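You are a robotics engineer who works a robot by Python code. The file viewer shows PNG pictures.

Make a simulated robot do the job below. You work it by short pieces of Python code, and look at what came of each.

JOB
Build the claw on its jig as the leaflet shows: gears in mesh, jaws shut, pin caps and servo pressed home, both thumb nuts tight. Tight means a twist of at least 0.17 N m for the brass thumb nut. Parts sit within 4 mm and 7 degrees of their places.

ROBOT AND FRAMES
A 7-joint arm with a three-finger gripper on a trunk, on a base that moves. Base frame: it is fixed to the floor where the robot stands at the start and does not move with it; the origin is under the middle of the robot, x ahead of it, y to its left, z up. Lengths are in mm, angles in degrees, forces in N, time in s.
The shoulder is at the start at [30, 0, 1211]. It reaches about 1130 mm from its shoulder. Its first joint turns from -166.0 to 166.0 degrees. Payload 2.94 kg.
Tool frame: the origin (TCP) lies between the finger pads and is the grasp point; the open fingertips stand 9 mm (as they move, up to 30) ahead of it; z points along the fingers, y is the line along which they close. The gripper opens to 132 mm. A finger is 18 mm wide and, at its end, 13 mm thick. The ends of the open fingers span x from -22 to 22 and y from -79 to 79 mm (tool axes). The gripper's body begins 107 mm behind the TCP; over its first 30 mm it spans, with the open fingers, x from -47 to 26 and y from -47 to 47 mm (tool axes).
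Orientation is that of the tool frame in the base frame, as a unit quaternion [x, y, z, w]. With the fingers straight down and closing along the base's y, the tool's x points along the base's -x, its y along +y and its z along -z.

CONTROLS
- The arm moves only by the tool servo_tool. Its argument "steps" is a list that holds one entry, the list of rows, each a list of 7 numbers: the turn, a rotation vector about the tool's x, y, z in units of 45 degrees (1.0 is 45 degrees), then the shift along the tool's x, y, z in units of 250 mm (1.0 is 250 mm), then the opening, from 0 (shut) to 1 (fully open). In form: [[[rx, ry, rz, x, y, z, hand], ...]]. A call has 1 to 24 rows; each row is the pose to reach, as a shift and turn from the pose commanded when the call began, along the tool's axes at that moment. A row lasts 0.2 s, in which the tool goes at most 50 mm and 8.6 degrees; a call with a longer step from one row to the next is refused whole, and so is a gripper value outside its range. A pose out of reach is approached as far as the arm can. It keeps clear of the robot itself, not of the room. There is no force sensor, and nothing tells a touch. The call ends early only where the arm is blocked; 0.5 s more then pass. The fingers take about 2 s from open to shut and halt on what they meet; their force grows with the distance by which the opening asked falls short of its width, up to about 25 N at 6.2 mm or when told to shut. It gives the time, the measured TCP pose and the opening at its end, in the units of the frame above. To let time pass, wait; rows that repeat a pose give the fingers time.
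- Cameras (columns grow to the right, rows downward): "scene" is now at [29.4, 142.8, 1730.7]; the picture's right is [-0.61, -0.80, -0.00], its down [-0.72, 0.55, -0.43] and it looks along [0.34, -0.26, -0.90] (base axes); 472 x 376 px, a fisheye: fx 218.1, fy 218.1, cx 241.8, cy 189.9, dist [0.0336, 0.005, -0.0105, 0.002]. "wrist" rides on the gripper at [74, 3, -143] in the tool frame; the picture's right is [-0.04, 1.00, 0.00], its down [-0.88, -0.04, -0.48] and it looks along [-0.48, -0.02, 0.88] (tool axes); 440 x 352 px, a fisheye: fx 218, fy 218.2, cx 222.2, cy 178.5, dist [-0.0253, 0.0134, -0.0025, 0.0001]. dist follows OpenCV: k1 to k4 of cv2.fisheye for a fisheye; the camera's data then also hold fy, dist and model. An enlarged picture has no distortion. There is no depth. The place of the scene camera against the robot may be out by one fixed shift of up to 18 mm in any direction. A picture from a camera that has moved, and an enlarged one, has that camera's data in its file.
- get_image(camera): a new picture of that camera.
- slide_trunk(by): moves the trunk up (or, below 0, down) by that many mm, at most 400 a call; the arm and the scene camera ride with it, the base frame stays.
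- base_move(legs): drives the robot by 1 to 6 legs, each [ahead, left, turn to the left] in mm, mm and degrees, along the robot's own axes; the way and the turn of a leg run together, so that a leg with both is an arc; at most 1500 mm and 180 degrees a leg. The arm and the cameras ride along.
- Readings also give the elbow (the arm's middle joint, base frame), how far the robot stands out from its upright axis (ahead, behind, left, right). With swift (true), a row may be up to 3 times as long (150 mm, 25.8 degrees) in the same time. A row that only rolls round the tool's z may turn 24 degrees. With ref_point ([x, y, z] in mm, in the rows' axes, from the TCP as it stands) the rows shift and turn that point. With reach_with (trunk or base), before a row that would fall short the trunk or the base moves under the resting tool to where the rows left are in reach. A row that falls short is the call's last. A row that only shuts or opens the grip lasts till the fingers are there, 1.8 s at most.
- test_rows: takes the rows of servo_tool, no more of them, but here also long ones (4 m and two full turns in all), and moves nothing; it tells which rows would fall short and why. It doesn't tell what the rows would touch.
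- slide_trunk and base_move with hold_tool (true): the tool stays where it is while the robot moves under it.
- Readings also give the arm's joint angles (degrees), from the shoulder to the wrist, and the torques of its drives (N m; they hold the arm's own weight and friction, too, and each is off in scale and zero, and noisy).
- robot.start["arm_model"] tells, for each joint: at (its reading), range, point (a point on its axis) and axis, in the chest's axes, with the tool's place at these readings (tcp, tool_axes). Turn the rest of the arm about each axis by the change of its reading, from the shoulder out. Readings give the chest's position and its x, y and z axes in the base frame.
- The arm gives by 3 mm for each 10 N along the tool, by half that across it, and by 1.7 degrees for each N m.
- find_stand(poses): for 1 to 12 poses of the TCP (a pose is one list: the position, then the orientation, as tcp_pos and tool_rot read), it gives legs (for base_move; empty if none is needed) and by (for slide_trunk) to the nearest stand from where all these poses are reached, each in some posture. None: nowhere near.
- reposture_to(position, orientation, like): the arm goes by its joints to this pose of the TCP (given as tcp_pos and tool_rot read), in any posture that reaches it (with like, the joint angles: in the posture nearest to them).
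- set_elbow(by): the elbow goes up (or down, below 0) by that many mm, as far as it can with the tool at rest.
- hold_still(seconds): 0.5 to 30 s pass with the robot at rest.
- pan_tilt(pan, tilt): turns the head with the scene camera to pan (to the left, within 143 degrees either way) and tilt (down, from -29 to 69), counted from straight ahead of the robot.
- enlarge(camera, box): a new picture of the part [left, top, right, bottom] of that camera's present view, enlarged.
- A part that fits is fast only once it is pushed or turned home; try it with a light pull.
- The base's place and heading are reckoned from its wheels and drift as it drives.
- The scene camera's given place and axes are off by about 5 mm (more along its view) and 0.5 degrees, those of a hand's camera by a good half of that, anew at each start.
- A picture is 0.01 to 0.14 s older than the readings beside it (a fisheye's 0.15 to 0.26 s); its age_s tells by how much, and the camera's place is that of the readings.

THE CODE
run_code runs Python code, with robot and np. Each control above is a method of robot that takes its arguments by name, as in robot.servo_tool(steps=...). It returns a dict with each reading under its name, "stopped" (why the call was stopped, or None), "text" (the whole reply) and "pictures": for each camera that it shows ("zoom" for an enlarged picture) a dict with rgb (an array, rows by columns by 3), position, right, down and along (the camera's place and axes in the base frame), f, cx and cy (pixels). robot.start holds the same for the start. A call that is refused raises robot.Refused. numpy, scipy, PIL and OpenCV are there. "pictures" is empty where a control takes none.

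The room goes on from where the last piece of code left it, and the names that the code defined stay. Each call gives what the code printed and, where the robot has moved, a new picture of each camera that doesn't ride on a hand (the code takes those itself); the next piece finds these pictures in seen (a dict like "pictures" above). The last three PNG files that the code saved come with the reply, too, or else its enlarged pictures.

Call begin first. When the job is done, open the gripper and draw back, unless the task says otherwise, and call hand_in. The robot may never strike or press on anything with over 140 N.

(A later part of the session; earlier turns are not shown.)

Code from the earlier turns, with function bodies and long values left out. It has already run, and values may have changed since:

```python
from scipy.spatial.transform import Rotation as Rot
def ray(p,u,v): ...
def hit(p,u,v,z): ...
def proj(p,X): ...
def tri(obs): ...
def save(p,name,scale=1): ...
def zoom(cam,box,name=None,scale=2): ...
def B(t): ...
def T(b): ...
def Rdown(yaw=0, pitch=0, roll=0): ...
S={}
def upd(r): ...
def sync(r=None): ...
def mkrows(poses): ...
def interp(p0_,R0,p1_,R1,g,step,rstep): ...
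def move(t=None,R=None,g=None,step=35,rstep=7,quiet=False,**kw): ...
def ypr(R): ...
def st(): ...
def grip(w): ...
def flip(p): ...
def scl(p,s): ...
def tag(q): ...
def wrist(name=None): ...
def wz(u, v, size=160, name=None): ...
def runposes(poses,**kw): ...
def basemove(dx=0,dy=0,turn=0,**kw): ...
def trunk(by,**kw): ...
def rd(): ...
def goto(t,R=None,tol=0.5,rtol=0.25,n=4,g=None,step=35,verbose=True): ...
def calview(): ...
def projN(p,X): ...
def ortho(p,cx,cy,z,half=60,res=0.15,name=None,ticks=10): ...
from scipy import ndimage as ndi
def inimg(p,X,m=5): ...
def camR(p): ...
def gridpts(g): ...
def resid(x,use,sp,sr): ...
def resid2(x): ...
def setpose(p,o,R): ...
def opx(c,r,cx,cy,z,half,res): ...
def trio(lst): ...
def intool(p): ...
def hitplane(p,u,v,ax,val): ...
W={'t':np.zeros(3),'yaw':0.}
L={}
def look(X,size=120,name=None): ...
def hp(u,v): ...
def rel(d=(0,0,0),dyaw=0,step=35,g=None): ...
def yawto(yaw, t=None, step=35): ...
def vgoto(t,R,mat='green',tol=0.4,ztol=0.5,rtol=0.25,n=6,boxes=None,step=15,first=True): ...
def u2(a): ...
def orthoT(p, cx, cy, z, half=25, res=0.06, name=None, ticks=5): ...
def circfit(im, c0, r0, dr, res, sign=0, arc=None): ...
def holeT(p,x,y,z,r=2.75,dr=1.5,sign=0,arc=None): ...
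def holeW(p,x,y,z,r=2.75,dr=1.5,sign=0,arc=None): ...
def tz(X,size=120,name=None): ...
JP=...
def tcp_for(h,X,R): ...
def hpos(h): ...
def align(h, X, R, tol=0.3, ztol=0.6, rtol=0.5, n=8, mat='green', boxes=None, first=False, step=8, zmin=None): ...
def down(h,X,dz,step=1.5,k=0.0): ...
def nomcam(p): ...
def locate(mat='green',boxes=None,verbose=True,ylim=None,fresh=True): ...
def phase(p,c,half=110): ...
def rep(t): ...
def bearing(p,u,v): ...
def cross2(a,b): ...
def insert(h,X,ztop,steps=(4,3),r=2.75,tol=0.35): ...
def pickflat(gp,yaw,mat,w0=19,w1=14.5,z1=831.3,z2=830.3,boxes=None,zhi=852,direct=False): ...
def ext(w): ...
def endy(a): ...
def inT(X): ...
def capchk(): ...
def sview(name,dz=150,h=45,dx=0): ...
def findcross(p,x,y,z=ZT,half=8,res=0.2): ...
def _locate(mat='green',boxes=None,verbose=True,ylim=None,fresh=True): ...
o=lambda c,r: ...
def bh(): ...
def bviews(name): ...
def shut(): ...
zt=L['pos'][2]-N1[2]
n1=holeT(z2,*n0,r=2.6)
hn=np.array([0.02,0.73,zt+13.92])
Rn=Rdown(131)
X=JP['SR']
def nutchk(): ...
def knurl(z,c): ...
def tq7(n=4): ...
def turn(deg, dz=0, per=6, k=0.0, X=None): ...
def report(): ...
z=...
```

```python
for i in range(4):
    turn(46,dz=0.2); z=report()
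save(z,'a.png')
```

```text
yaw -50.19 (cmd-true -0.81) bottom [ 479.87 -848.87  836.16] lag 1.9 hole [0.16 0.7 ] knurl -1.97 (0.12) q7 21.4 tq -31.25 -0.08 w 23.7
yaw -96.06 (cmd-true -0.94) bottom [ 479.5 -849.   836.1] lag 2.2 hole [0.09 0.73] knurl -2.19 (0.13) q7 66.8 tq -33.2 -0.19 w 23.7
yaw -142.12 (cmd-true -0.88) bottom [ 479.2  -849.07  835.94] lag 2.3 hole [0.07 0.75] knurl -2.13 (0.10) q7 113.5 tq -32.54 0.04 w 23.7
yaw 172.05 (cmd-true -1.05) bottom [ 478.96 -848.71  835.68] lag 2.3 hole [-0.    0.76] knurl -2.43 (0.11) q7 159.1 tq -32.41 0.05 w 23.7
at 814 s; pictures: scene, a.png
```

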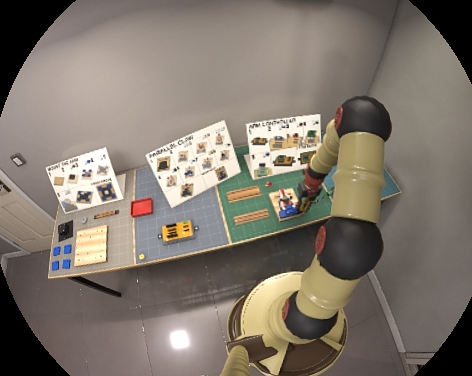

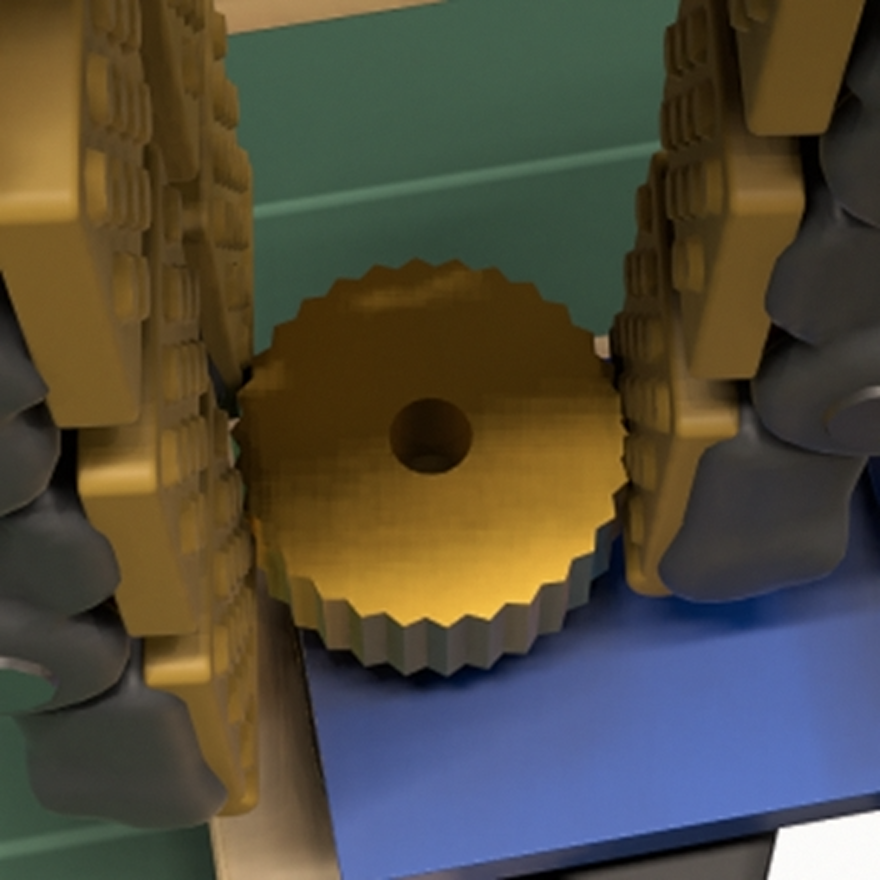

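```python
def regrip(X,back=318):
    zb_=hpos(hn)[2]; lag=T(S['pos'])[2]-T(S['cpos'])[2]
    rel([0,0,max(0,min(lag,2.5))]); grip(35); rel([0,0,3])
    turn(-back,per=14); locate(verbose=False)
    align(hn,[*X,zb_+0.1],Rdown(ypr(L['rot'])[0]),rtol=0.5,tol=0.55,ztol=0.45,n=6)
    grip(28.5); grip(0); rel([0,0,-1.0]); return report()
z=regrip(X)
for i in range(7):
    turn(45,dz=0.2); z=report()
save(z,'a.png')
```

```text
t 815.2 tcpT [ 473.77 -864.21  874.5 ] err [0.35 2.06 0.9 ] ypr [171.    -0.13   0.22] w 34.8 q [28.9, 26.2, 26.6, 103.7, -0.4, 23.3, 159.1]
   e [-0.51 -0.62  0.34] 0.07
   e [-0.47 -0.68  0.29] 0.06
   e [-0.2  -0.3   0.55] 0.06
   e [0.43 0.44 0.01] 0.06
   e [ 0.39  0.4  -0.01] 0.06
   e [-0.69  0.04 -0.82] 0.07
point at [ 478.71 -848.46  834.96] tcp [ 479.27 -847.97  872.27] ypr [130.06  -0.     0.02] w 34.8 t 826.7
t 827.6 tcpT [ 471.9  -866.13  872.5 ] err [-1.62  1.23  0.49] ypr [128.94   0.11  -0.03] w 28.6 q [29.1, 25.5, 29.6, 101.5, 0.2, 23.2, -159.7]
t 828.6 tcpT [ 471.74 -865.97  872.8 ] err [-1.78  1.39  0.79] ypr [129.16  -0.03  -0.11] w 23.9 q [29.1, 25.4, 29.6, 101.5, 0.4, 23.2, -159.9]
yaw 130.02 (cmd-true -1.02) bottom [ 479.21 -848.53  835.53] lag 1.8 hole [-0.28  0.87] knurl 3.53 (0.14) q7 -159.9 tq -32.2 -0.09 w 23.9
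yaw 85.00 (cmd-true -1.00) bottom [ 479.31 -848.49  835.33] lag 1.7 hole [-0.36  0.89] knurl 3.35 (0.16) q7 -115.3 tq -31.04 -0.09 w 23.9
yaw 40.09 (cmd-true -1.09) bottom [ 479.49 -848.38  835.21] lag 2.4 hole [-0.42  0.9 ] knurl 3.08 (0.18) q7 -70.3 tq -31.82 -0.07 w 23.9
yaw -4.78 (cmd-true -1.22) bottom [ 479.56 -848.58  835.  ] lag 2.5 hole [-0.43  0.91] knurl 2.96 (0.17) q7 -25.5 tq -31.56 0.02 w 23.9
yaw -50.19 (cmd-true -0.81) bottom [ 479.51 -848.69  834.77] lag 0.8 hole [-0.44  0.91] knurl 2.63 (0.13) q7 20.2 tq -31.54 -0.21 w 23.9
yaw -95.23 (cmd-true -0.77) bottom [ 479.34 -848.79  834.64] lag 0.7 hole [-0.42  0.91] knurl 2.18 (0.14) q7 65.2 tq -31.91 0.04 w 23.9
yaw -140.15 (cmd-true -0.85) bottom [ 479.22 -848.86  834.29] lag 2.4 hole [-0.4  0.9] knurl 1.69 (0.14) q7 110.1 tq -33.61 -0.03 w 23.9
yaw 174.87 (cmd-true -0.87) bottom [ 479.08 -848.56  834.12] lag 2.5 hole [-0.39  0.89] knurl 1.68 (0.15) q7 155.2 tq -30.54 -0.19 w 23.9
at 846 s; pictures: scene, a.png
```

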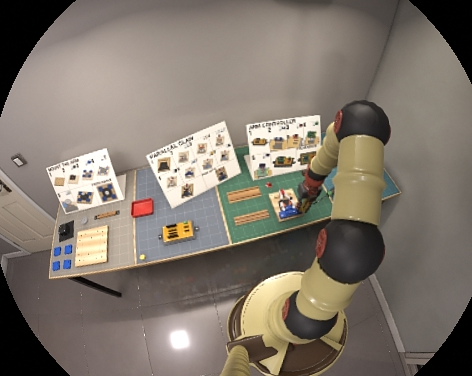

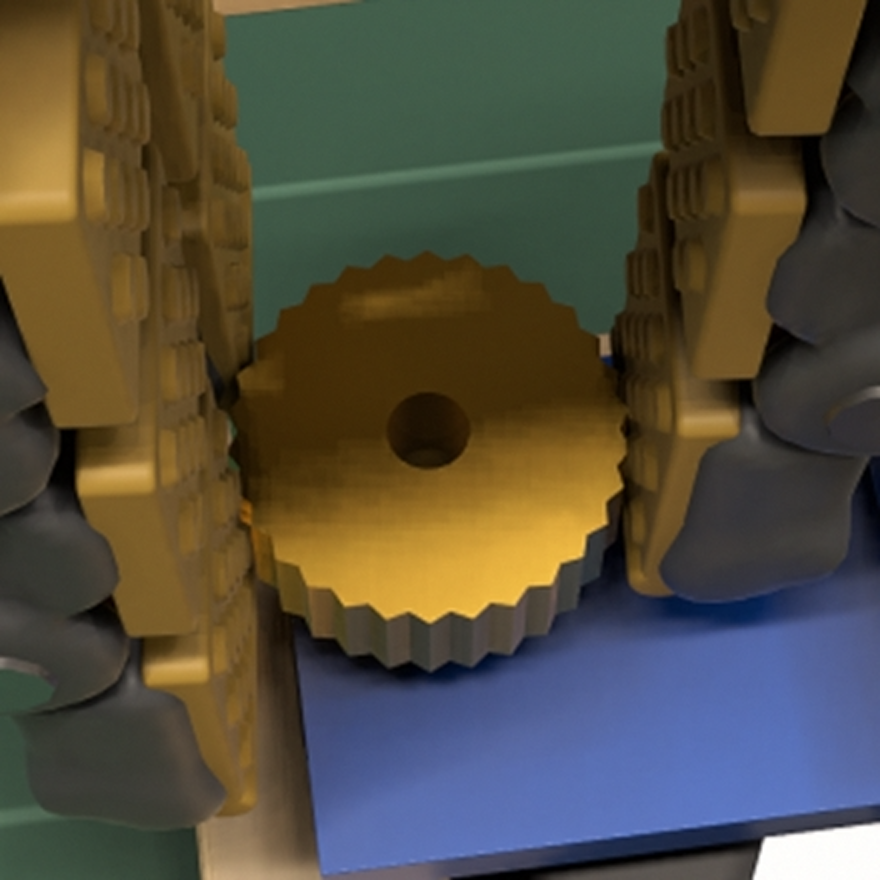

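```python
z=regrip(X,315)
for i in range(9):
    turn(22,dz=0.05); z=report()
save(z,'a.png')
```

```text
t 847.8 tcpT [ 472.33 -865.74  872.9 ] err [-0.68  1.37  0.8 ] ypr [173.88   0.34   0.03] w 34.8 q [29.2, 24.0, 32.0, 100.2, 0.5, 23.3, 155.1]
   e [ 0.13 -0.11 -0.31] 0.31
point at [ 479.53 -848.61  833.91] tcp [ 480.26 -848.14  871.22] ypr [129.86  -0.2    0.21] w 34.8 t 855.0
t 856.2 tcpT [ 474.58 -865.62  870.3 ] err [ 0.75  1.6  -0.86] ypr [128.79   0.19  -0.18] w 28.9 q [29.0, 23.2, 33.9, 98.8, 0.3, 23.6, -159.5]
t 857.2 tcpT [ 474.24 -866.03  870.9 ] err [ 0.4   1.18 -0.26] ypr [128.79   0.08  -0.14] w 24.0 q [29.1, 23.3, 33.9, 98.8, 0.2, 23.7, -159.4]
yaw 129.87 (cmd-true -0.87) bottom [ 479.37 -849.26  833.75] lag 0.7 hole [-1.39  0.49] knurl 4.96 (0.16) q7 -159.4 tq -31.62 -0.05 w 24.0
yaw 108.16 (cmd-true -1.16) bottom [ 479.1  -849.25  833.7 ] lag 0.7 hole [-1.4   0.51] knurl 4.82 (0.16) q7 -137.4 tq -34.11 -0.03 w 24.0
yaw 86.04 (cmd-true -1.04) bottom [ 478.86 -849.15  833.65] lag 0.6 hole [-1.37  0.5 ] knurl 5.07 (0.18) q7 -114.7 tq -34.28 -0.1 w 24.0
yaw 63.79 (cmd-true -0.79) bottom [ 478.81 -848.7   833.71] lag 1.4 hole [-1.32  0.49] knurl 5.22 (0.18) q7 -92.8 tq -32.71 -0.22 w 24.0
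yaw 42.10 (cmd-true -1.10) bottom [ 478.79 -848.46  833.52] lag 1.2 hole [-1.34  0.52] knurl 5.36 (0.21) q7 -71.2 tq -34.0 -0.12 w 24.0
yaw 20.18 (cmd-true -1.18) bottom [ 478.87 -848.35  833.34] lag 1.3 hole [-1.33  0.52] knurl 5.45 (0.20) q7 -49.7 tq -33.68 -0.21 w 24.0
yaw -1.86 (cmd-true -1.14) bottom [ 479.13 -848.15  833.28] lag 0.7 hole [-1.36  0.52] knurl 5.62 (0.18) q7 -28.6 tq -32.99 -0.04 w 24.0
yaw -24.09 (cmd-true -0.91) bottom [ 479.3  -848.09  833.19] lag 0.7 hole [-1.34  0.53] knurl 5.69 (0.16) q7 -6.0 tq -34.78 0.08 w 24.0
yaw -45.73 (cmd-true -1.27) bottom [ 479.44 -848.06  833.2 ] lag 0.7 hole [-1.32  0.53] knurl 5.67 (0.14) q7 15.8 tq -35.07 -0.02 w 24.0
yaw -68.02 (cmd-true -0.98) bottom [ 479.61 -848.11  833.26] lag 1.3 hole [-1.22  0.53] knurl 5.73 (0.13) q7 37.6 tq -34.64 -0.13 w 24.0
at 873 s; pictures: scene, a.png
```

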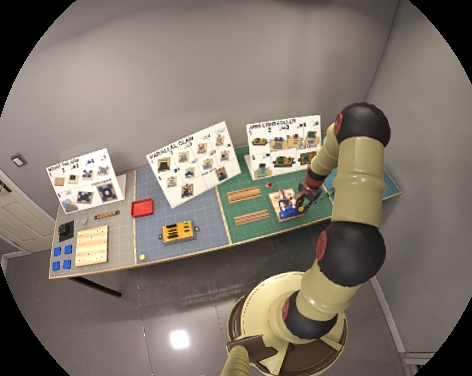

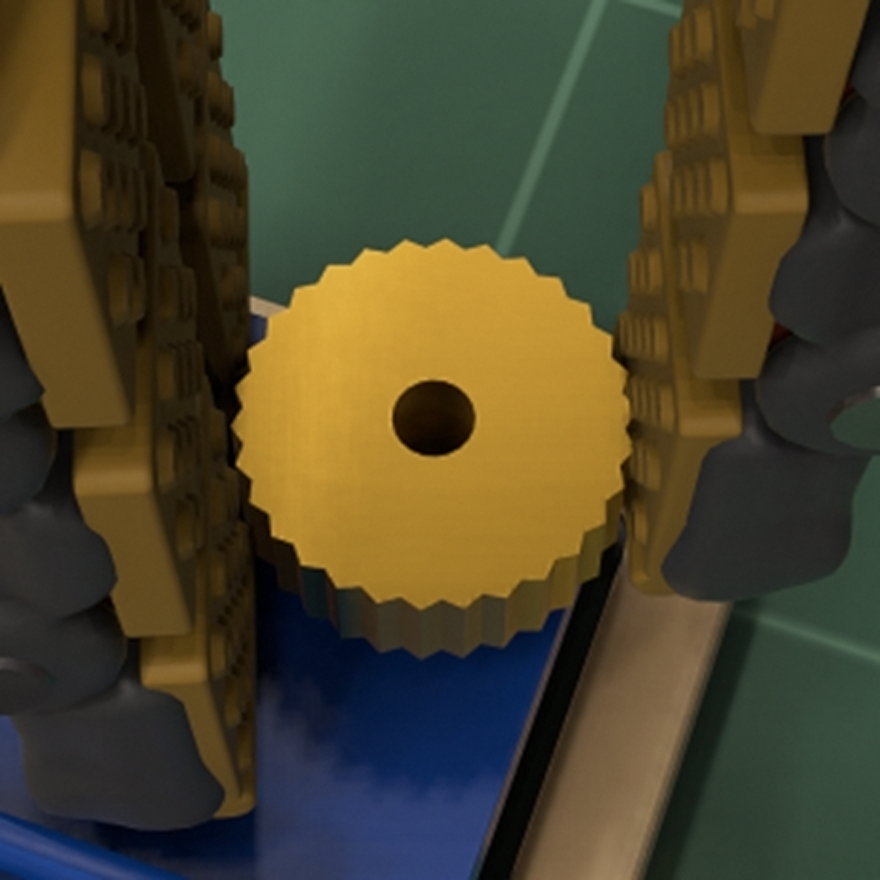

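```python
for i in range(7):
    turn(16,dz=0.03); z=report()
save(z,'a.png')
```

```text
yaw -84.15 (cmd-true -0.85) bottom [ 479.74 -848.24  833.21] lag 1.2 hole [-1.14  0.53] knurl 5.88 (0.13) q7 53.5 tq -36.05 -0.13 w 24.0
yaw -100.24 (cmd-true -0.76) bottom [ 479.66 -848.44  833.29] lag 1.3 hole [-1.07  0.65] knurl 5.74 (0.14) q7 70.2 tq -34.61 -0.14 w 24.0
yaw -116.23 (cmd-true -0.77) bottom [ 479.8  -848.62  833.31] lag 1.3 hole [-1.    0.58] knurl 5.67 (0.15) q7 85.6 tq -35.24 0.0 w 24.0
yaw -131.89 (cmd-true -1.11) bottom [ 479.36 -848.99  833.2 ] lag 1.2 hole [-0.66  0.68] knurl 3.90 (0.14) q7 102.4 tq -34.56 -0.22 w 23.7
yaw -147.99 (cmd-true -1.01) bottom [ 479.21 -849.    833.11] lag 1.2 hole [-0.62  0.7 ] knurl 3.70 (0.14) q7 118.6 tq -35.26 -0.06 w 23.7
yaw -164.14 (cmd-true -0.86) bottom [ 479.08 -848.88  833.04] lag 1.2 hole [-0.6   0.69] knurl 3.67 (0.14) q7 134.5 tq -37.13 -0.01 w 23.7
yaw 179.80 (cmd-true -0.80) bottom [ 478.98 -848.77  833.  ] lag 1.2 hole [-0.6  0.7] knurl 3.62 (0.15) q7 150.8 tq -34.31 0.07 w 23.7
at 883 s; pictures: scene, a.png
```

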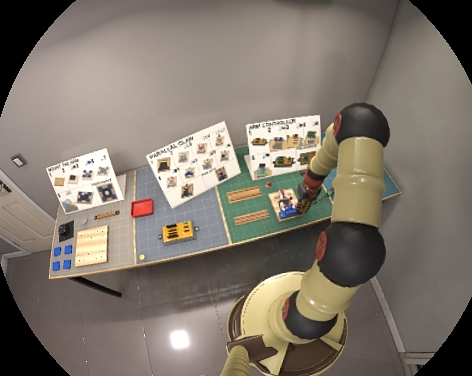

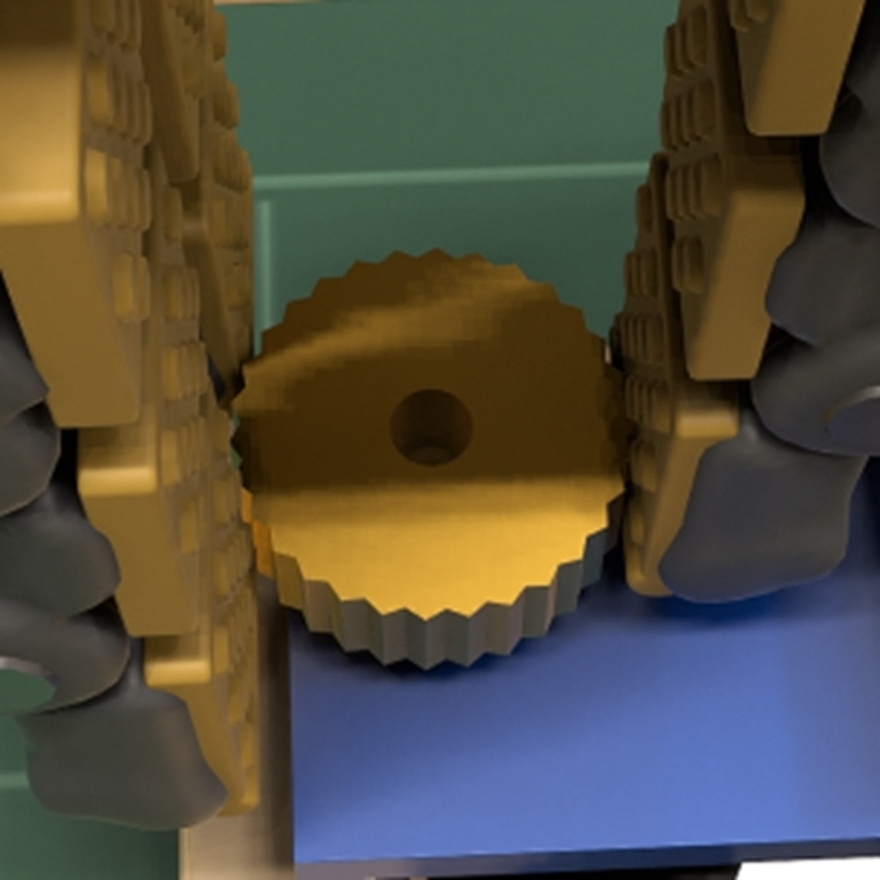

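```python
def nutview(X,ztop):
    locate(verbose=False); z=look([*X,ztop],110); return z,holeW(z,X[0],X[1],ztop,r=2.6,dr=1.5)
def regrip(X,back=315,ztop=847.6):
    lag=T(S['pos'])[2]-T(S['cpos'])[2]
    rel([0,0,max(0,min(lag,2.5))]); grip(35); rel([0,0,3])
    v1=nutview(X,ztop); turn(-180,per=14); v2=nutview(X,ztop)
    N,res=trio([v1,v2]); print('NUT top',N,res,'bottom',N[2]-13.92)
    turn(-(back-180),per=14); locate(verbose=False)
    align(hn,[*N[:2],max(N[2]-13.92,833.7)+0.2],Rdown(ypr(L['rot'])[0]),rtol=0.5,tol=0.5,ztol=0.4,n=8)
    grip(28.5); grip(0); rel([0,0,-0.7]); return report()
z=regrip(X,310)
```

```text
t 884.1 tcpT [ 472.23 -865.08  872.7 ] err [-1.04  1.88  2.  ] ypr [178.84   0.21   0.15] w 34.7 q [29.0, 22.1, 35.6, 98.0, 0.3, 23.9, 150.5]
hole T [ 478.76 -848.72  847.6 ] r 2.58 e 0.001
hole T [ 480.03 -848.45  847.6 ] r 2.58 e 0.002
NUT top [ 479.4  -848.59  849.08] [0.16 0.16] bottom 835.1556153952941
   e [-0.03  0.06  0.98] 0.24
   e [-0.02 -0.71  0.22] 0.24
   e [0.52 0.71 0.53] 0.24
   e [-0.56  0.25 -0.29] 0.24
   e [ 0.46 -0.67 -0.04] 0.25
   e [-0.28  0.02  0.24] 0.23
point at [ 479.12 -848.57  835.59] tcp [ 479.8  -848.08  872.91] ypr [129.88  -0.13   0.17] w 34.7 t 897.6
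t 898.4 tcpT [ 473.44 -865.89  871.  ] err [-0.29  1.03 -0.29] ypr [128.79   0.22  -0.07] w 28.8 q [29.1, 21.5, 36.8, 97.0, 0.3, 24.3, -159.5]
t 899.2 tcpT [ 473.47 -865.79  871.1 ] err [-0.26  1.12 -0.19] ypr [128.79   0.08  -0.14] w 24.1 q [29.1, 21.5, 36.7, 97.0, 0.3, 24.4, -159.6]
yaw 129.86 (cmd-true -0.86) bottom [ 479.29 -848.62  834.95] lag 0.5 hole [-0.03  0.85] knurl 1.83 (0.13) q7 -159.6 tq -33.54 -0.12 w 24.1
at 900 s; pictures: scene, 3822_zoom.png, 3823_zoom.png, 3824_zoom.png
```

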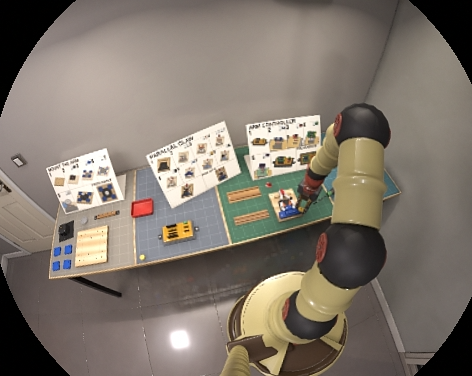

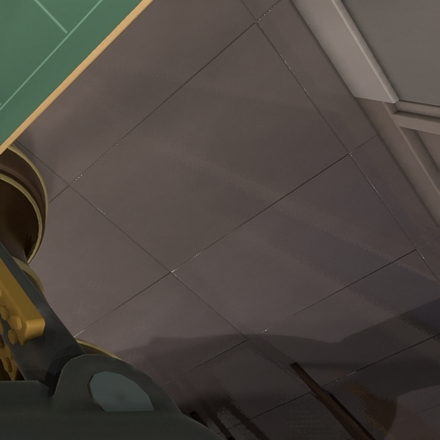

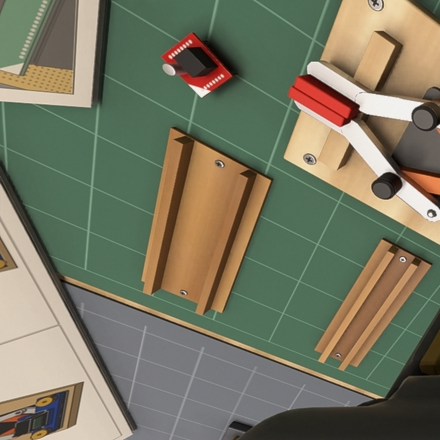

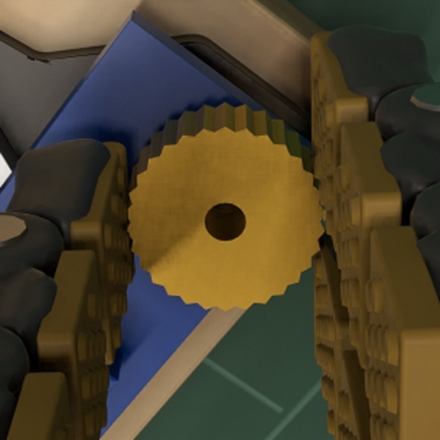

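```python
for i in range(3):
    turn(106,dz=0.15); z=report()
z=regrip(X,318)
for i in range(3):
    turn(106,dz=0.15); z=report()
save(z,'a.png')
```

```text
yaw 24.00 (cmd-true -1.00) bottom [ 479.44 -848.51  834.66] lag 0.6 hole [-0.03  0.86] knurl 1.81 (0.16) q7 -53.2 tq -33.6 0.07 w 24.1
yaw -82.21 (cmd-true -0.79) bottom [ 479.44 -848.7   834.49] lag 0.5 hole [0.05 0.85] knurl 1.73 (0.12) q7 52.9 tq -33.93 0.0 w 24.1
yaw 171.99 (cmd-true -0.99) bottom [ 479.16 -848.62  834.34] lag 0.5 hole [0.17 0.83] knurl 1.47 (0.09) q7 158.0 tq -31.54 -0.17 w 24.1
t 914.4 tcpT [ 473.33 -864.59  872.  ] err [0.05 2.07 1.4 ] ypr [171.     0.01  -0.11] w 35.3 q [29.0, 21.0, 37.7, 96.3, 0.4, 24.7, 158.2]
hole T [ 479.05 -848.66  847.6 ] r 2.56 e 0.022
hole T [ 479.73 -848.49  847.6 ] r 2.56 e 0.002
NUT top [ 479.39 -848.58  848.37] [0.14 0.14] bottom 834.4483299392375
   e [-0.04 -0.21  1.2 ] 0.24
   e [0.3 0.1 0.4] 0.25
   e [0.28 0.08 0.45] 0.25
   e [-0.74 -0.31 -0.32] 0.25
   e [-0.39  0.06  0.03] 0.24
point at [ 479.   -848.52  834.68] tcp [ 479.64 -848.15  871.99] ypr [129.78  -0.22  -0.01] w 34.6 t 926.6
t 927.6 tcpT [ 473.32 -865.95  871.3 ] err [-0.56  1.01  1.2 ] ypr [128.68   0.15  -0.29] w 28.6 q [29.2, 20.5, 38.6, 95.7, 0.8, 24.7, -160.0]
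t 928.7 tcpT [ 472.59 -865.61  871.1 ] err [-1.29  1.35  1.  ] ypr [128.79   0.08  -0.14] w 23.6 q [29.0, 20.6, 38.6, 95.7, 0.1, 24.8, -159.3]
yaw 129.81 (cmd-true -0.81) bottom [ 479.16 -848.68  834.29] lag 1.7 hole [0.06 0.73] knurl -4.74 (0.13) q7 -159.1 tq -31.54 -0.07 w 23.6
yaw 24.07 (cmd-true -1.07) bottom [ 479.42 -848.35  834.05] lag 1.7 hole [0.05 0.75] knurl -4.65 (0.15) q7 -53.8 tq -34.06 -0.11 w 23.6
yaw -82.08 (cmd-true -0.92) bottom [ 479.59 -848.66  833.75] lag 2.2 hole [0.04 0.74] knurl -5.47 (0.13) q7 51.8 tq -33.51 0.03 w 23.6
yaw 172.12 (cmd-true -1.12) bottom [ 479.11 -848.73  833.35] lag 1.9 hole [-0.07  0.68] knurl 3.23 (0.10) q7 158.0 tq -31.84 0.0 w 23.6
at 943 s; pictures: scene, a.png
```

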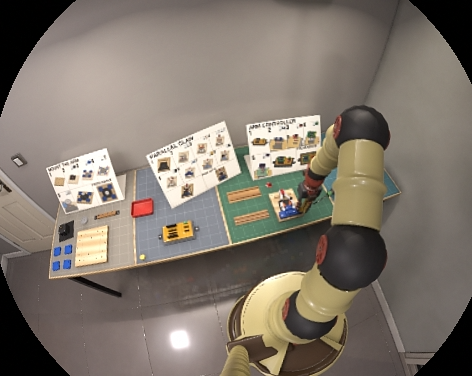

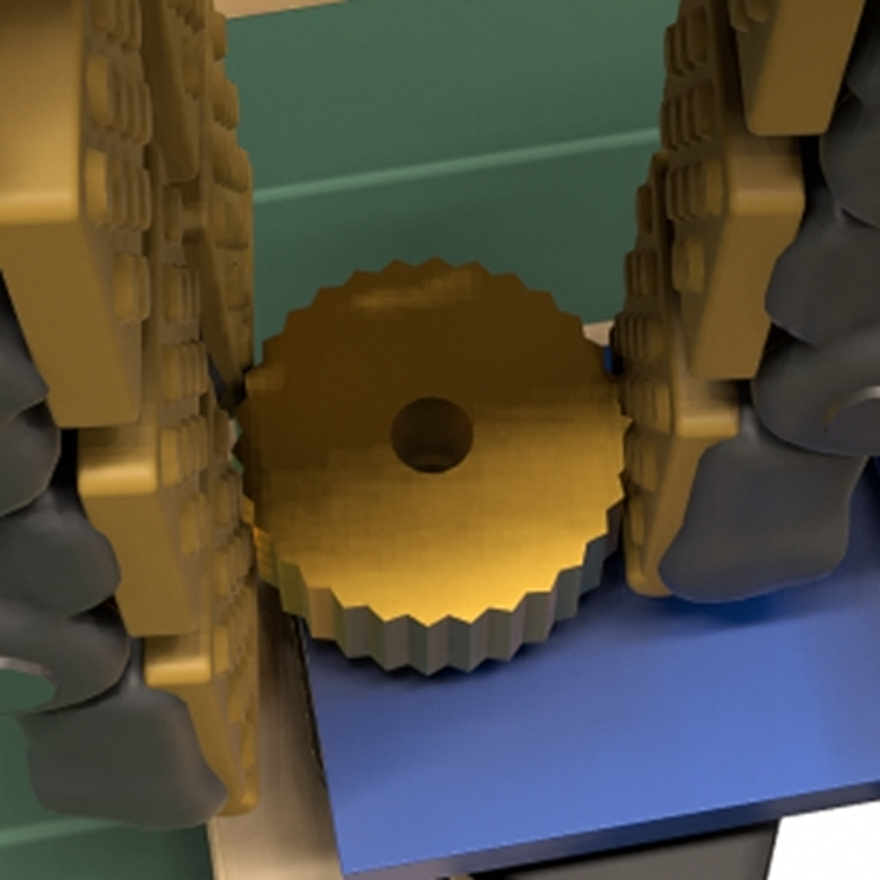

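```python
z=regrip(X,318); print('tq7 rest',tq7(8))
for i in range(8):
    turn(8,per=2); z=report(); print('      tq7',tq7(6))
save(z,'a.png')
```

```text
t 944.0 tcpT [ 473.53 -865.28  871.4 ] err [0.11 1.43 0.6 ] ypr [171.12  -0.11  -0.12] w 34.6 q [29.0, 20.3, 39.1, 95.2, 0.3, 25.3, 158.1]
hole T [ 479.24 -848.72  847.6 ] r 2.56 e 0.001
hole T [ 479.52 -848.49  847.6 ] r 2.56 e 0.002
NUT top [ 479.38 -848.6   847.88] [0.14 0.14] bottom 833.9581410395357
   e [-0.65  0.23  0.4 ] 0.17
   e [ 0.57 -0.32 -0.1 ] 0.17
   e [-0.52 -0.7   0.17] 0.17
   e [-0.01  0.03  0.57] 0.18
   e [-0.01 -0.01  0.56] 0.17
   e [ 0.3   0.36 -0.23] 0.17
point at [ 479.68 -848.25  833.92] tcp [ 480.33 -847.76  871.24] ypr [129.68  -0.09   0.12] w 34.6 t 957.4
t 958.5 tcpT [ 473.98 -865.53  870.8 ] err [-0.21  0.94  1.78] ypr [129.16   0.     0.  ] w 28.9 q [29.0, 20.0, 39.7, 94.9, 0.2, 25.1, -159.7]
t 959.5 tcpT [ 474.6  -866.88  871.4 ] err [ 0.41 -0.41  2.38] ypr [129.16   0.     0.  ] w 23.9 q [29.0, 20.1, 39.7, 94.7, 0.1, 25.3, -159.6]
yaw 130.13 (cmd-true -1.13) bottom [ 479.43 -848.83  834.19] lag 3.1 hole [-0.11  0.87] knurl -2.92 (0.12) q7 -159.5 tq -32.97 -0.05 w 23.9
tq7 rest -0.1075
yaw 122.29 (cmd-true -1.29) bottom [ 479.2  -848.57  833.79] lag 2.7 hole [0.13 0.88] knurl 2.08 (0.12) q7 -151.0 tq -30.99 -0.08 w 23.9
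      tq7 -0.020000000000000004
yaw 114.10 (cmd-true -1.10) bottom [ 479.08 -848.62  833.5 ] lag 2.1 hole [-0.08  0.73] knurl -5.35 (0.13) q7 -143.5 tq -32.27 -0.08 w 23.9
      tq7 -0.14833333333333332
yaw 106.24 (cmd-true -1.24) bottom [ 479.14 -848.63  833.32] lag 1.9 hole [-0.22  0.74] knurl -0.38 (0.14) q7 -135.8 tq -34.64 0.1 w 23.6
      tq7 -0.08166666666666668
yaw 98.36 (cmd-true -1.36) bottom [ 479.29 -849.23  833.44] lag 2.0 hole [-0.75  0.82] knurl 5.38 (0.17) q7 -127.1 tq -33.78 0.08 w 24.0
      tq7 -0.018333333333333333
yaw 90.36 (cmd-true -1.36) bottom [ 479.26 -848.22  833.35] lag 1.9 hole [0.23 0.94] knurl -1.84 (0.17) q7 -118.9 tq -33.07 -0.02 w 24.0
      tq7 -0.08666666666666667
yaw 82.24 (cmd-true -1.24) bottom [ 479.22 -848.03  833.05] lag 1.6 hole [0.19 0.77] knurl 2.95 (0.16) q7 -111.4 tq -31.39 0.03 w 24.0
      tq7 -0.08166666666666668
yaw 74.30 (cmd-true -1.30) bottom [ 479.25 -848.25  832.86] lag 1.8 hole [-0.17  0.74] knurl -4.26 (0.16) q7 -102.9 tq -32.61 0.02 w 23.8
      tq7 -0.015000000000000001
yaw 66.50 (cmd-true -1.50) bottom [ 479.12 -848.8   832.92] lag 1.3 hole [-0.83  0.81] knurl 1.61 (0.17) q7 -95.1 tq -34.99 0.02 w 23.7
      tq7 -0.06166666666666667
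at 1002 s; pictures: scene, a.png
```

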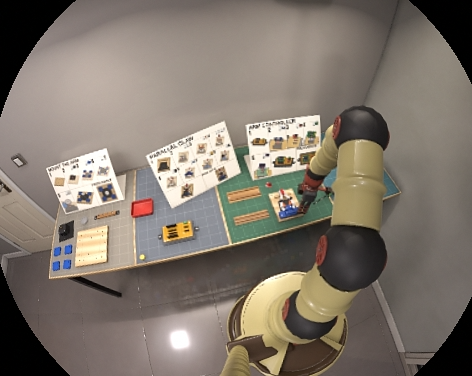

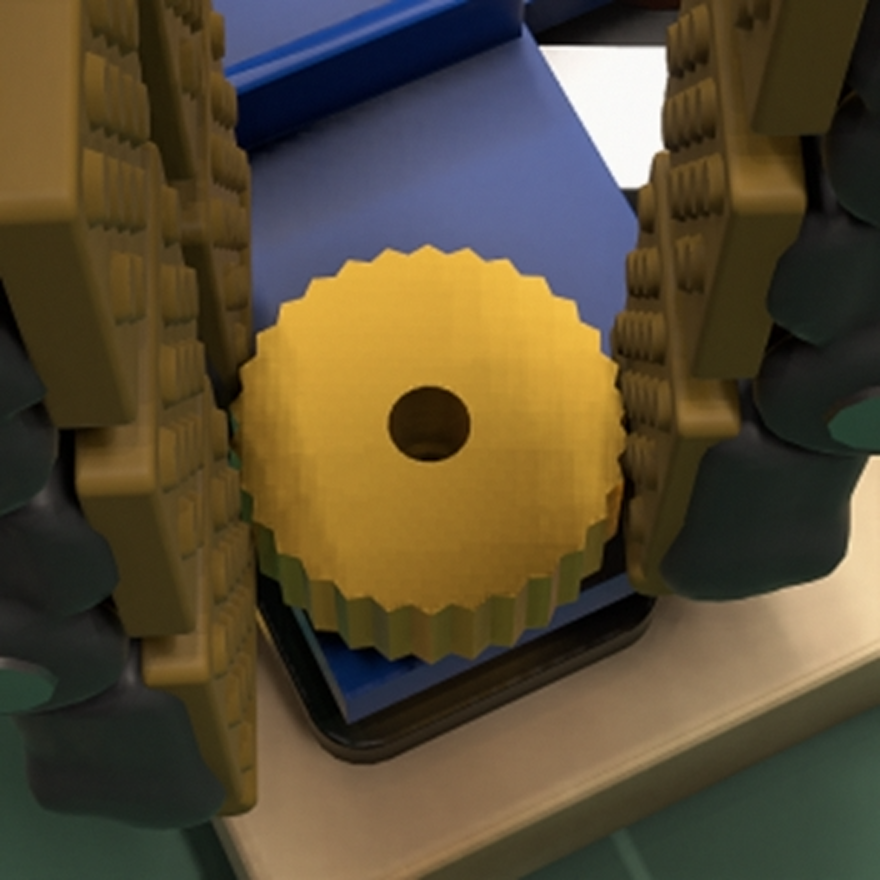

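```python
def twist_test(n,deg=5,per=5):
    out=[]
    for i in range(n):
        turn(deg,per=per); r=S['r']
        lag=(S['rot'].inv()*S['crot']).as_rotvec(degrees=True)[2]
        out.append((r['joint torques'][6],lag,r['time']))
    out=np.array(out); print('tq7',out[:,0],'\n mean %.3f +- %.3f  lag %.3f +- %.3f  dt %.2f'%(out[:,0].mean(),out[:,0].std()/n**.5,out[:,1].mean(),out[:,1].std()/n**.5,np.diff(out[:,2]).mean())); return out
def psi():
    z=report(); im=orthoT(z,n1[0],n1[1],n1[2],6.6,0.05); n=im.shape[0]; c,rr,e=circfit(im,[(n-1)/2]*2,2.6,1.0,0.05)
    q=np.array([n1[0]+(c[1]-(n-1)/2)*.05,n1[1]-(c[0]-(n-1)/2)*.05,n1[2]])
    v=(-ypr(L['rot'])[0]+knurl(z,q)[0])%12; print('      psi %.2f'%v); return v
rel([0,0,1.6]); psi()
for k in range(3):
    twist_test(8); psi()
```

```text
yaw 66.37 (cmd-true -1.37) bottom [ 479.12 -848.8   832.91] lag -0.3 hole [-0.83  0.79] knurl 1.62 (0.17) q7 -95.2 tq -35.58 0.04 w 23.7
      psi 7.25
tq7 [-0.29 -0.04  0.06 -0.23 -0.1   0.05 -0.03  0.  ] 
 mean -0.072 +- 0.042  lag 0.168 +- 0.045  dt 0.56
yaw 26.09 (cmd-true -1.09) bottom [ 479.63 -848.46  834.04] lag 0.1 hole [0.3  0.93] knurl -0.07 (0.14) q7 -55.6 tq -35.55 -0.12 w 23.9
      psi 9.84
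tq7 [ 0.11 -0.25 -0.09  0.06  0.08 -0.1   0.04  0.02] 
 mean -0.016 +- 0.040  lag 0.250 +- 0.071  dt 0.54
yaw -13.65 (cmd-true -1.35) bottom [ 479.54 -848.48  834.46] lag 2.1 hole [0.3 0.8] knurl -1.11 (0.12) q7 -15.7 tq -34.64 0.05 w 24.0
      psi 0.54
tq7 [ 0.13  0.06 -0.03  0.07  0.09  0.08 -0.17 -0.04] 
 mean 0.024 +- 0.032  lag 0.238 +- 0.054  dt 0.56
yaw -53.76 (cmd-true -1.24) bottom [ 479.74 -848.69  834.44] lag 1.8 hole [0.49 0.76] knurl -2.66 (0.11) q7 23.6 tq -33.81 0.0 w 23.6
      psi 3.09
at 1017 s; pictures: scene, 4267_zoom.png, 4268_zoom.png, 4269_zoom.png
```

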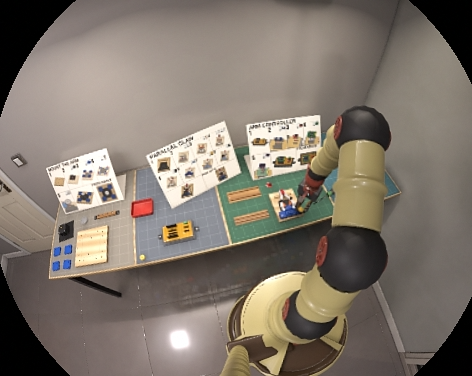

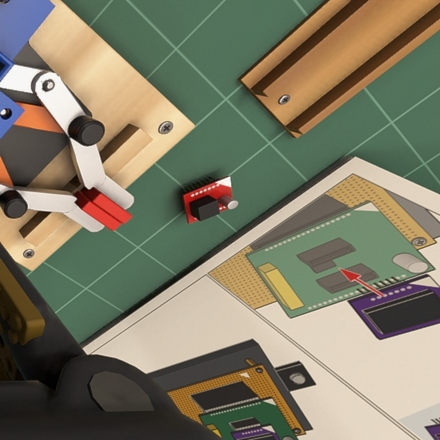

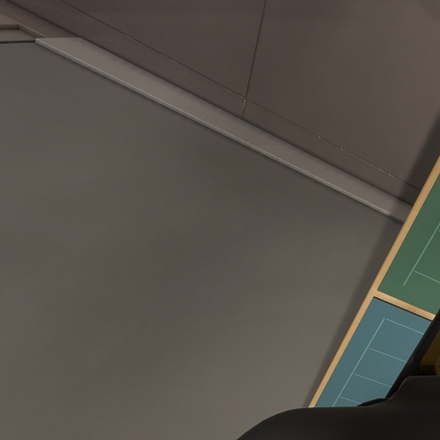

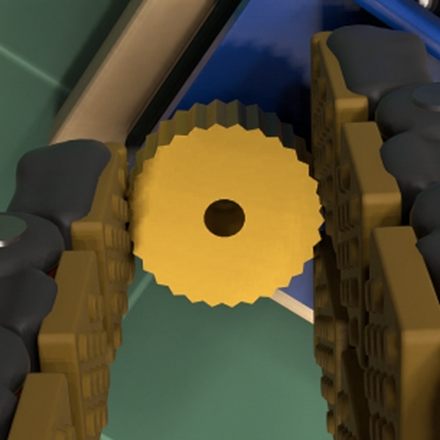

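```python
rel([0,0,1.5]); grip(33); rel([0,0,2]); turn(46,per=10); locate()
NR=np.array([479.38,-848.6])
align(hn,[*NR,828.6],Rdown(ypr(L['rot'])[0]),rtol=0.5,tol=0.5,ztol=0.5,n=8,step=3)
grip(28.5); grip(0)
n1=np.array([0.0,0.75,L['pos'][2]-847.75]); zt=n1[2]
psi(); print(tq7(8))
for i in range(8):
    turn(5,per=5); print('   end tq',S['r']['joint torques'][6]); psi()
save(tz([0,0,zt],200),'a.png')
```

```text
t 1018.8 tcpT [ 471.32 -865.63  872.5 ] err [-1.72  1.75  1.08] ypr [-54.8   -0.07   0.15] w 32.9 q [29.2, 19.6, 39.9, 95.0, 0.5, 25.2, 23.8]
loc [ 478.13 -849.46  874.55] ypr [-100.2    -0.22    0.07] n 16 good 16 med 0.10 W [ 6.24 16.67 -0.15] w 32.9
   Wyaw 0.94
   e [0.45 0.72 0.09] 0.23
   e [-0.67  0.34  0.44] 0.23
   e [-0.54 -0.32  0.62] 0.24
   e [ 0.68 -0.19 -0.09] 0.24
   e [-0.14 -0.11  0.28] 0.24
point at [ 479.24 -848.71  828.88] tcp [ 478.5  -848.45  866.19] ypr [-100.15   -0.22    0.07] w 32.9 t 1026.8
t 1027.8 tcpT [ 472.01 -865.43  865.9 ] err [-1.47  0.7   1.9 ] ypr [-101.03   -0.08   -0.09] w 28.8 q [29.0, 20.2, 40.3, 94.6, 0.0, 24.6, 70.7]
t 1028.8 tcpT [ 473.85 -865.28  866.2 ] err [0.37 0.86 2.2 ] ypr [-101.11    0.      0.  ] w 23.9 q [29.0, 20.2, 40.2, 94.6, 0.0, 24.7, 70.6]
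yaw -100.06 (cmd-true -0.94) bottom [ 479.39 -848.19  829.08] lag 2.2 hole [-0.31  0.91] knurl -0.68 (0.11) q7 70.6 tq -33.63 0.07 w 23.9
      psi 3.37
-0.008749999999999997
   end tq -0.15
yaw -104.82 (cmd-true -1.18) bottom [ 479.51 -848.36  829.07] lag 2.1 hole [-0.19  0.85] knurl -5.05 (0.11) q7 75.1 tq -30.93 0.08 w 23.9
      psi 3.77
   end tq 0.01
yaw -109.78 (cmd-true -1.22) bottom [ 479.65 -848.38  828.96] lag 2.0 hole [-0.25  0.68] knurl 2.55 (0.11) q7 79.9 tq -31.79 0.03 w 23.9
      psi 4.34
   end tq -0.37
yaw -115.33 (cmd-true -0.67) bottom [ 479.75 -848.5   828.91] lag 2.0 hole [-0.24  0.7 ] knurl -2.52 (0.11) q7 85.3 tq -32.49 -0.07 w 23.6
      psi 4.81
   end tq 0.01
yaw -119.66 (cmd-true -1.34) bottom [ 479.68 -848.67  828.92] lag 2.0 hole [-0.12  0.79] knurl 5.74 (0.10) q7 89.8 tq -31.7 0.06 w 23.6
      psi 5.40
   end tq -0.01
yaw -124.54 (cmd-true -1.46) bottom [ 479.85 -848.31  828.92] lag 2.0 hole [-0.49  0.85] knurl 1.38 (0.10) q7 94.6 tq -32.53 0.1 w 23.9
      psi 5.93
   end tq 0.0
yaw -130.07 (cmd-true -0.93) bottom [ 479.96 -848.1   829.  ] lag 2.1 hole [-0.69  0.89] knurl -3.64 (0.09) q7 100.2 tq -29.32 -0.09 w 23.9
      psi 6.43
   end tq -0.11
yaw -134.82 (cmd-true -1.18) bottom [ 479.6  -848.52  828.96] lag 2.1 hole [-0.19  0.95] knurl 3.95 (0.09) q7 105.1 tq -31.66 -0.12 w 23.9
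      psi 6.77
   end tq 0.02
yaw -139.99 (cmd-true -1.01) bottom [ 479.85 -848.5   828.83] lag 2.0 hole [-0.46  0.86] knurl -0.73 (0.10) q7 110.5 tq -29.79 -0.08 w 23.9
      psi 7.25
at 1041 s; pictures: scene, a.png
```

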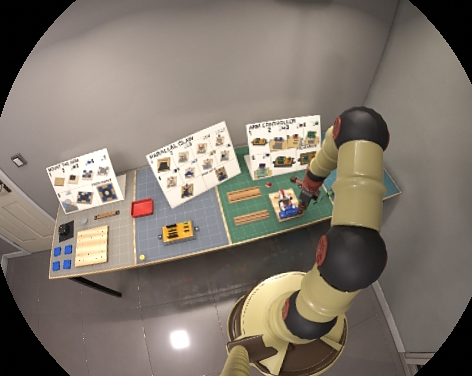

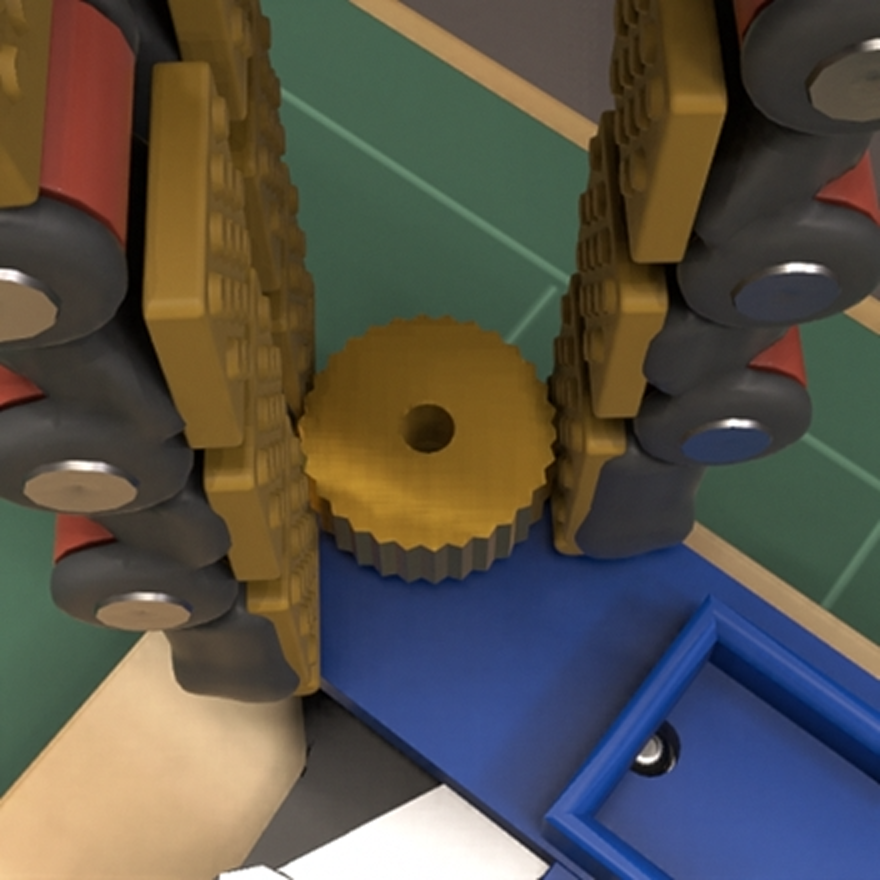

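```python
def axial(dz):
    rel([0,0,-dz],step=1.5); locate(verbose=False); t=np.mean([rd()['joint torques'] for i in range(2)],0)
    print('z %.2f cmd %.2f tq'%(L['pos'][2],T(S['cpos'])[2]),t[1:4],'w',S['w'])
axial(-2); axial(0.01)
z0=L['pos'][2]
for i in range(8):
    axial(1.7)
    if L['pos'][2]<z0-1.5: break
lag=T(S['pos'])[2]-T(S['cpos'])[2]; axial(-lag)
```

```text
z 866.16 cmd 866.00 tq [-33.73 -18.41  -7.2 ] w 23.9
z 866.15 cmd 865.99 tq [-34.76 -17.62  -5.82] w 23.9
z 866.15 cmd 864.29 tq [-33.72 -17.63  -6.64] w 23.9
z 866.14 cmd 862.59 tq [-31.16 -17.04  -7.22] w 23.9
z 866.13 cmd 860.89 tq [-29.27 -14.62  -6.21] w 23.9
z 866.12 cmd 859.19 tq [-26.03 -14.26  -5.91] w 23.9
z 864.09 cmd 857.49 tq [-27.07 -13.55  -6.04] w 23.9
z 864.08 cmd 863.20 tq [-34.32 -17.41  -7.38] w 23.9
at 1058 s; pictures: scene, 4512_zoom.png, 4513_zoom.png, 4514_zoom.png
```

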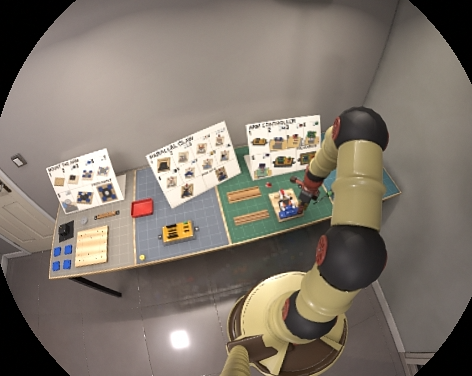

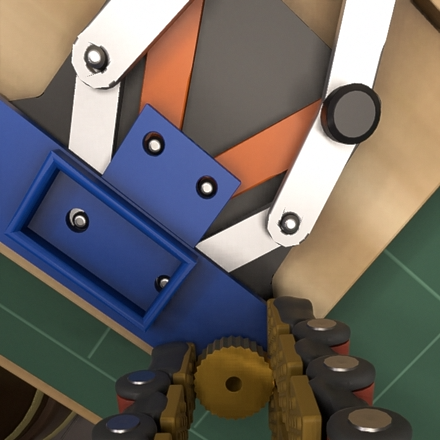

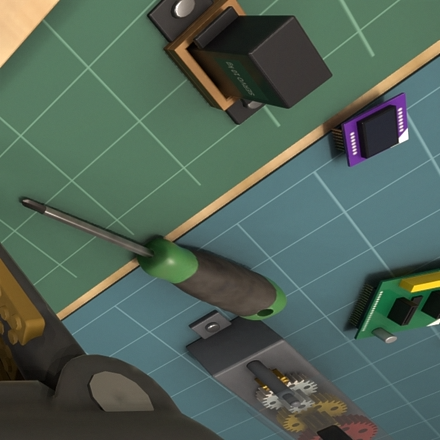

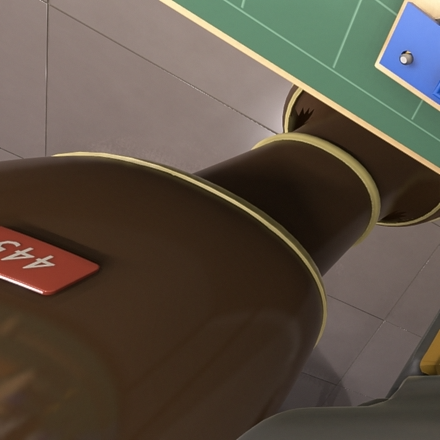

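```python
def deepgrip(N,yaw,zb=829.0,wopen=30):
    global n1,zt
    lag=T(S['pos'])[2]-T(S['cpos'])[2]
    grip(wopen); locate(verbose=False); cur=ypr(L['rot'])[0]
    rel([0,0,zb+0.3-hpos(hn)[2]]); turn(((cur-yaw)+180)%360-180,per=8); locate(verbose=False)
    align(hn,[*N,zb],Rdown(ypr(L['rot'])[0]),rtol=0.5,tol=0.55,ztol=0.7,n=6,step=3)
    grip(0); locate(verbose=False)
    lag=T(S['pos'])[2]-T(S['cpos'])[2]
    if abs(lag)>0.8: rel([0,0,lag-0.3])
    n1=np.array([0.0,0.75,L['pos'][2]-847.75]); zt=n1[2]
deepgrip(NR,-100)
psi()
for i in range(4):
    turn(10,per=0.84); print('   end tq',S['r']['joint torques'][6]); psi()
save(tz([0,0,zt],200),'a.png')
```

```text
t 1059.2 tcpT [ 473.29 -864.05  864.9 ] err [-0.43  1.65  1.7 ] ypr [-141.04   -0.01    0.26] w 29.6 q [28.9, 20.3, 40.4, 94.6, 0.0, 24.3, 110.7]
point at [ 479.25 -848.36  828.9 ] tcp [ 478.59 -848.3   866.22] ypr [-100.21    0.06   -0.11] w 29.6 t 1062.4
t 1063.4 tcpT [ 473.35 -863.86  866.3 ] err [-0.13  2.27  1.82] ypr [-101.03    0.25   -0.07] w 24.0 q [29.0, 20.3, 40.2, 94.4, 0.4, 25.0, 70.3]
yaw -100.18 (cmd-true -0.75) bottom [ 479.5  -847.87  829.12] lag 0.3 hole [-0.67  0.83] knurl 3.23 (0.12) q7 70.1 tq -34.49 -0.18 w 24.0
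      psi 7.41
   end tq 0.02
yaw -109.86 (cmd-true -1.06) bottom [ 479.49 -848.29  829.57] lag 1.6 hole [-0.14  0.82] knurl -5.11 (0.10) q7 80.4 tq -36.27 0.07 w 24.0
      psi 8.75
   end tq -0.15
yaw -119.92 (cmd-true -1.01) bottom [ 479.99 -848.47  829.92] lag 2.0 hole [-0.11  0.63] knurl -1.50 (0.08) q7 90.1 tq -34.67 0.05 w 24.0
      psi 10.42
   end tq -0.12
yaw -129.95 (cmd-true -0.97) bottom [ 479.69 -848.48  830.1 ] lag 1.1 hole [0.03 0.8 ] knurl 2.92 (0.06) q7 101.1 tq -32.92 0.08 w 24.0
      psi 0.87
   end tq 0.06
yaw -139.47 (cmd-true -1.46) bottom [ 479.57 -848.54  830.09] lag 1.1 hole [0.09 0.92] knurl -4.75 (0.05) q7 110.0 tq -32.99 -0.17 w 24.0
      psi 2.72
at 1077 s; pictures: scene, a.png
```

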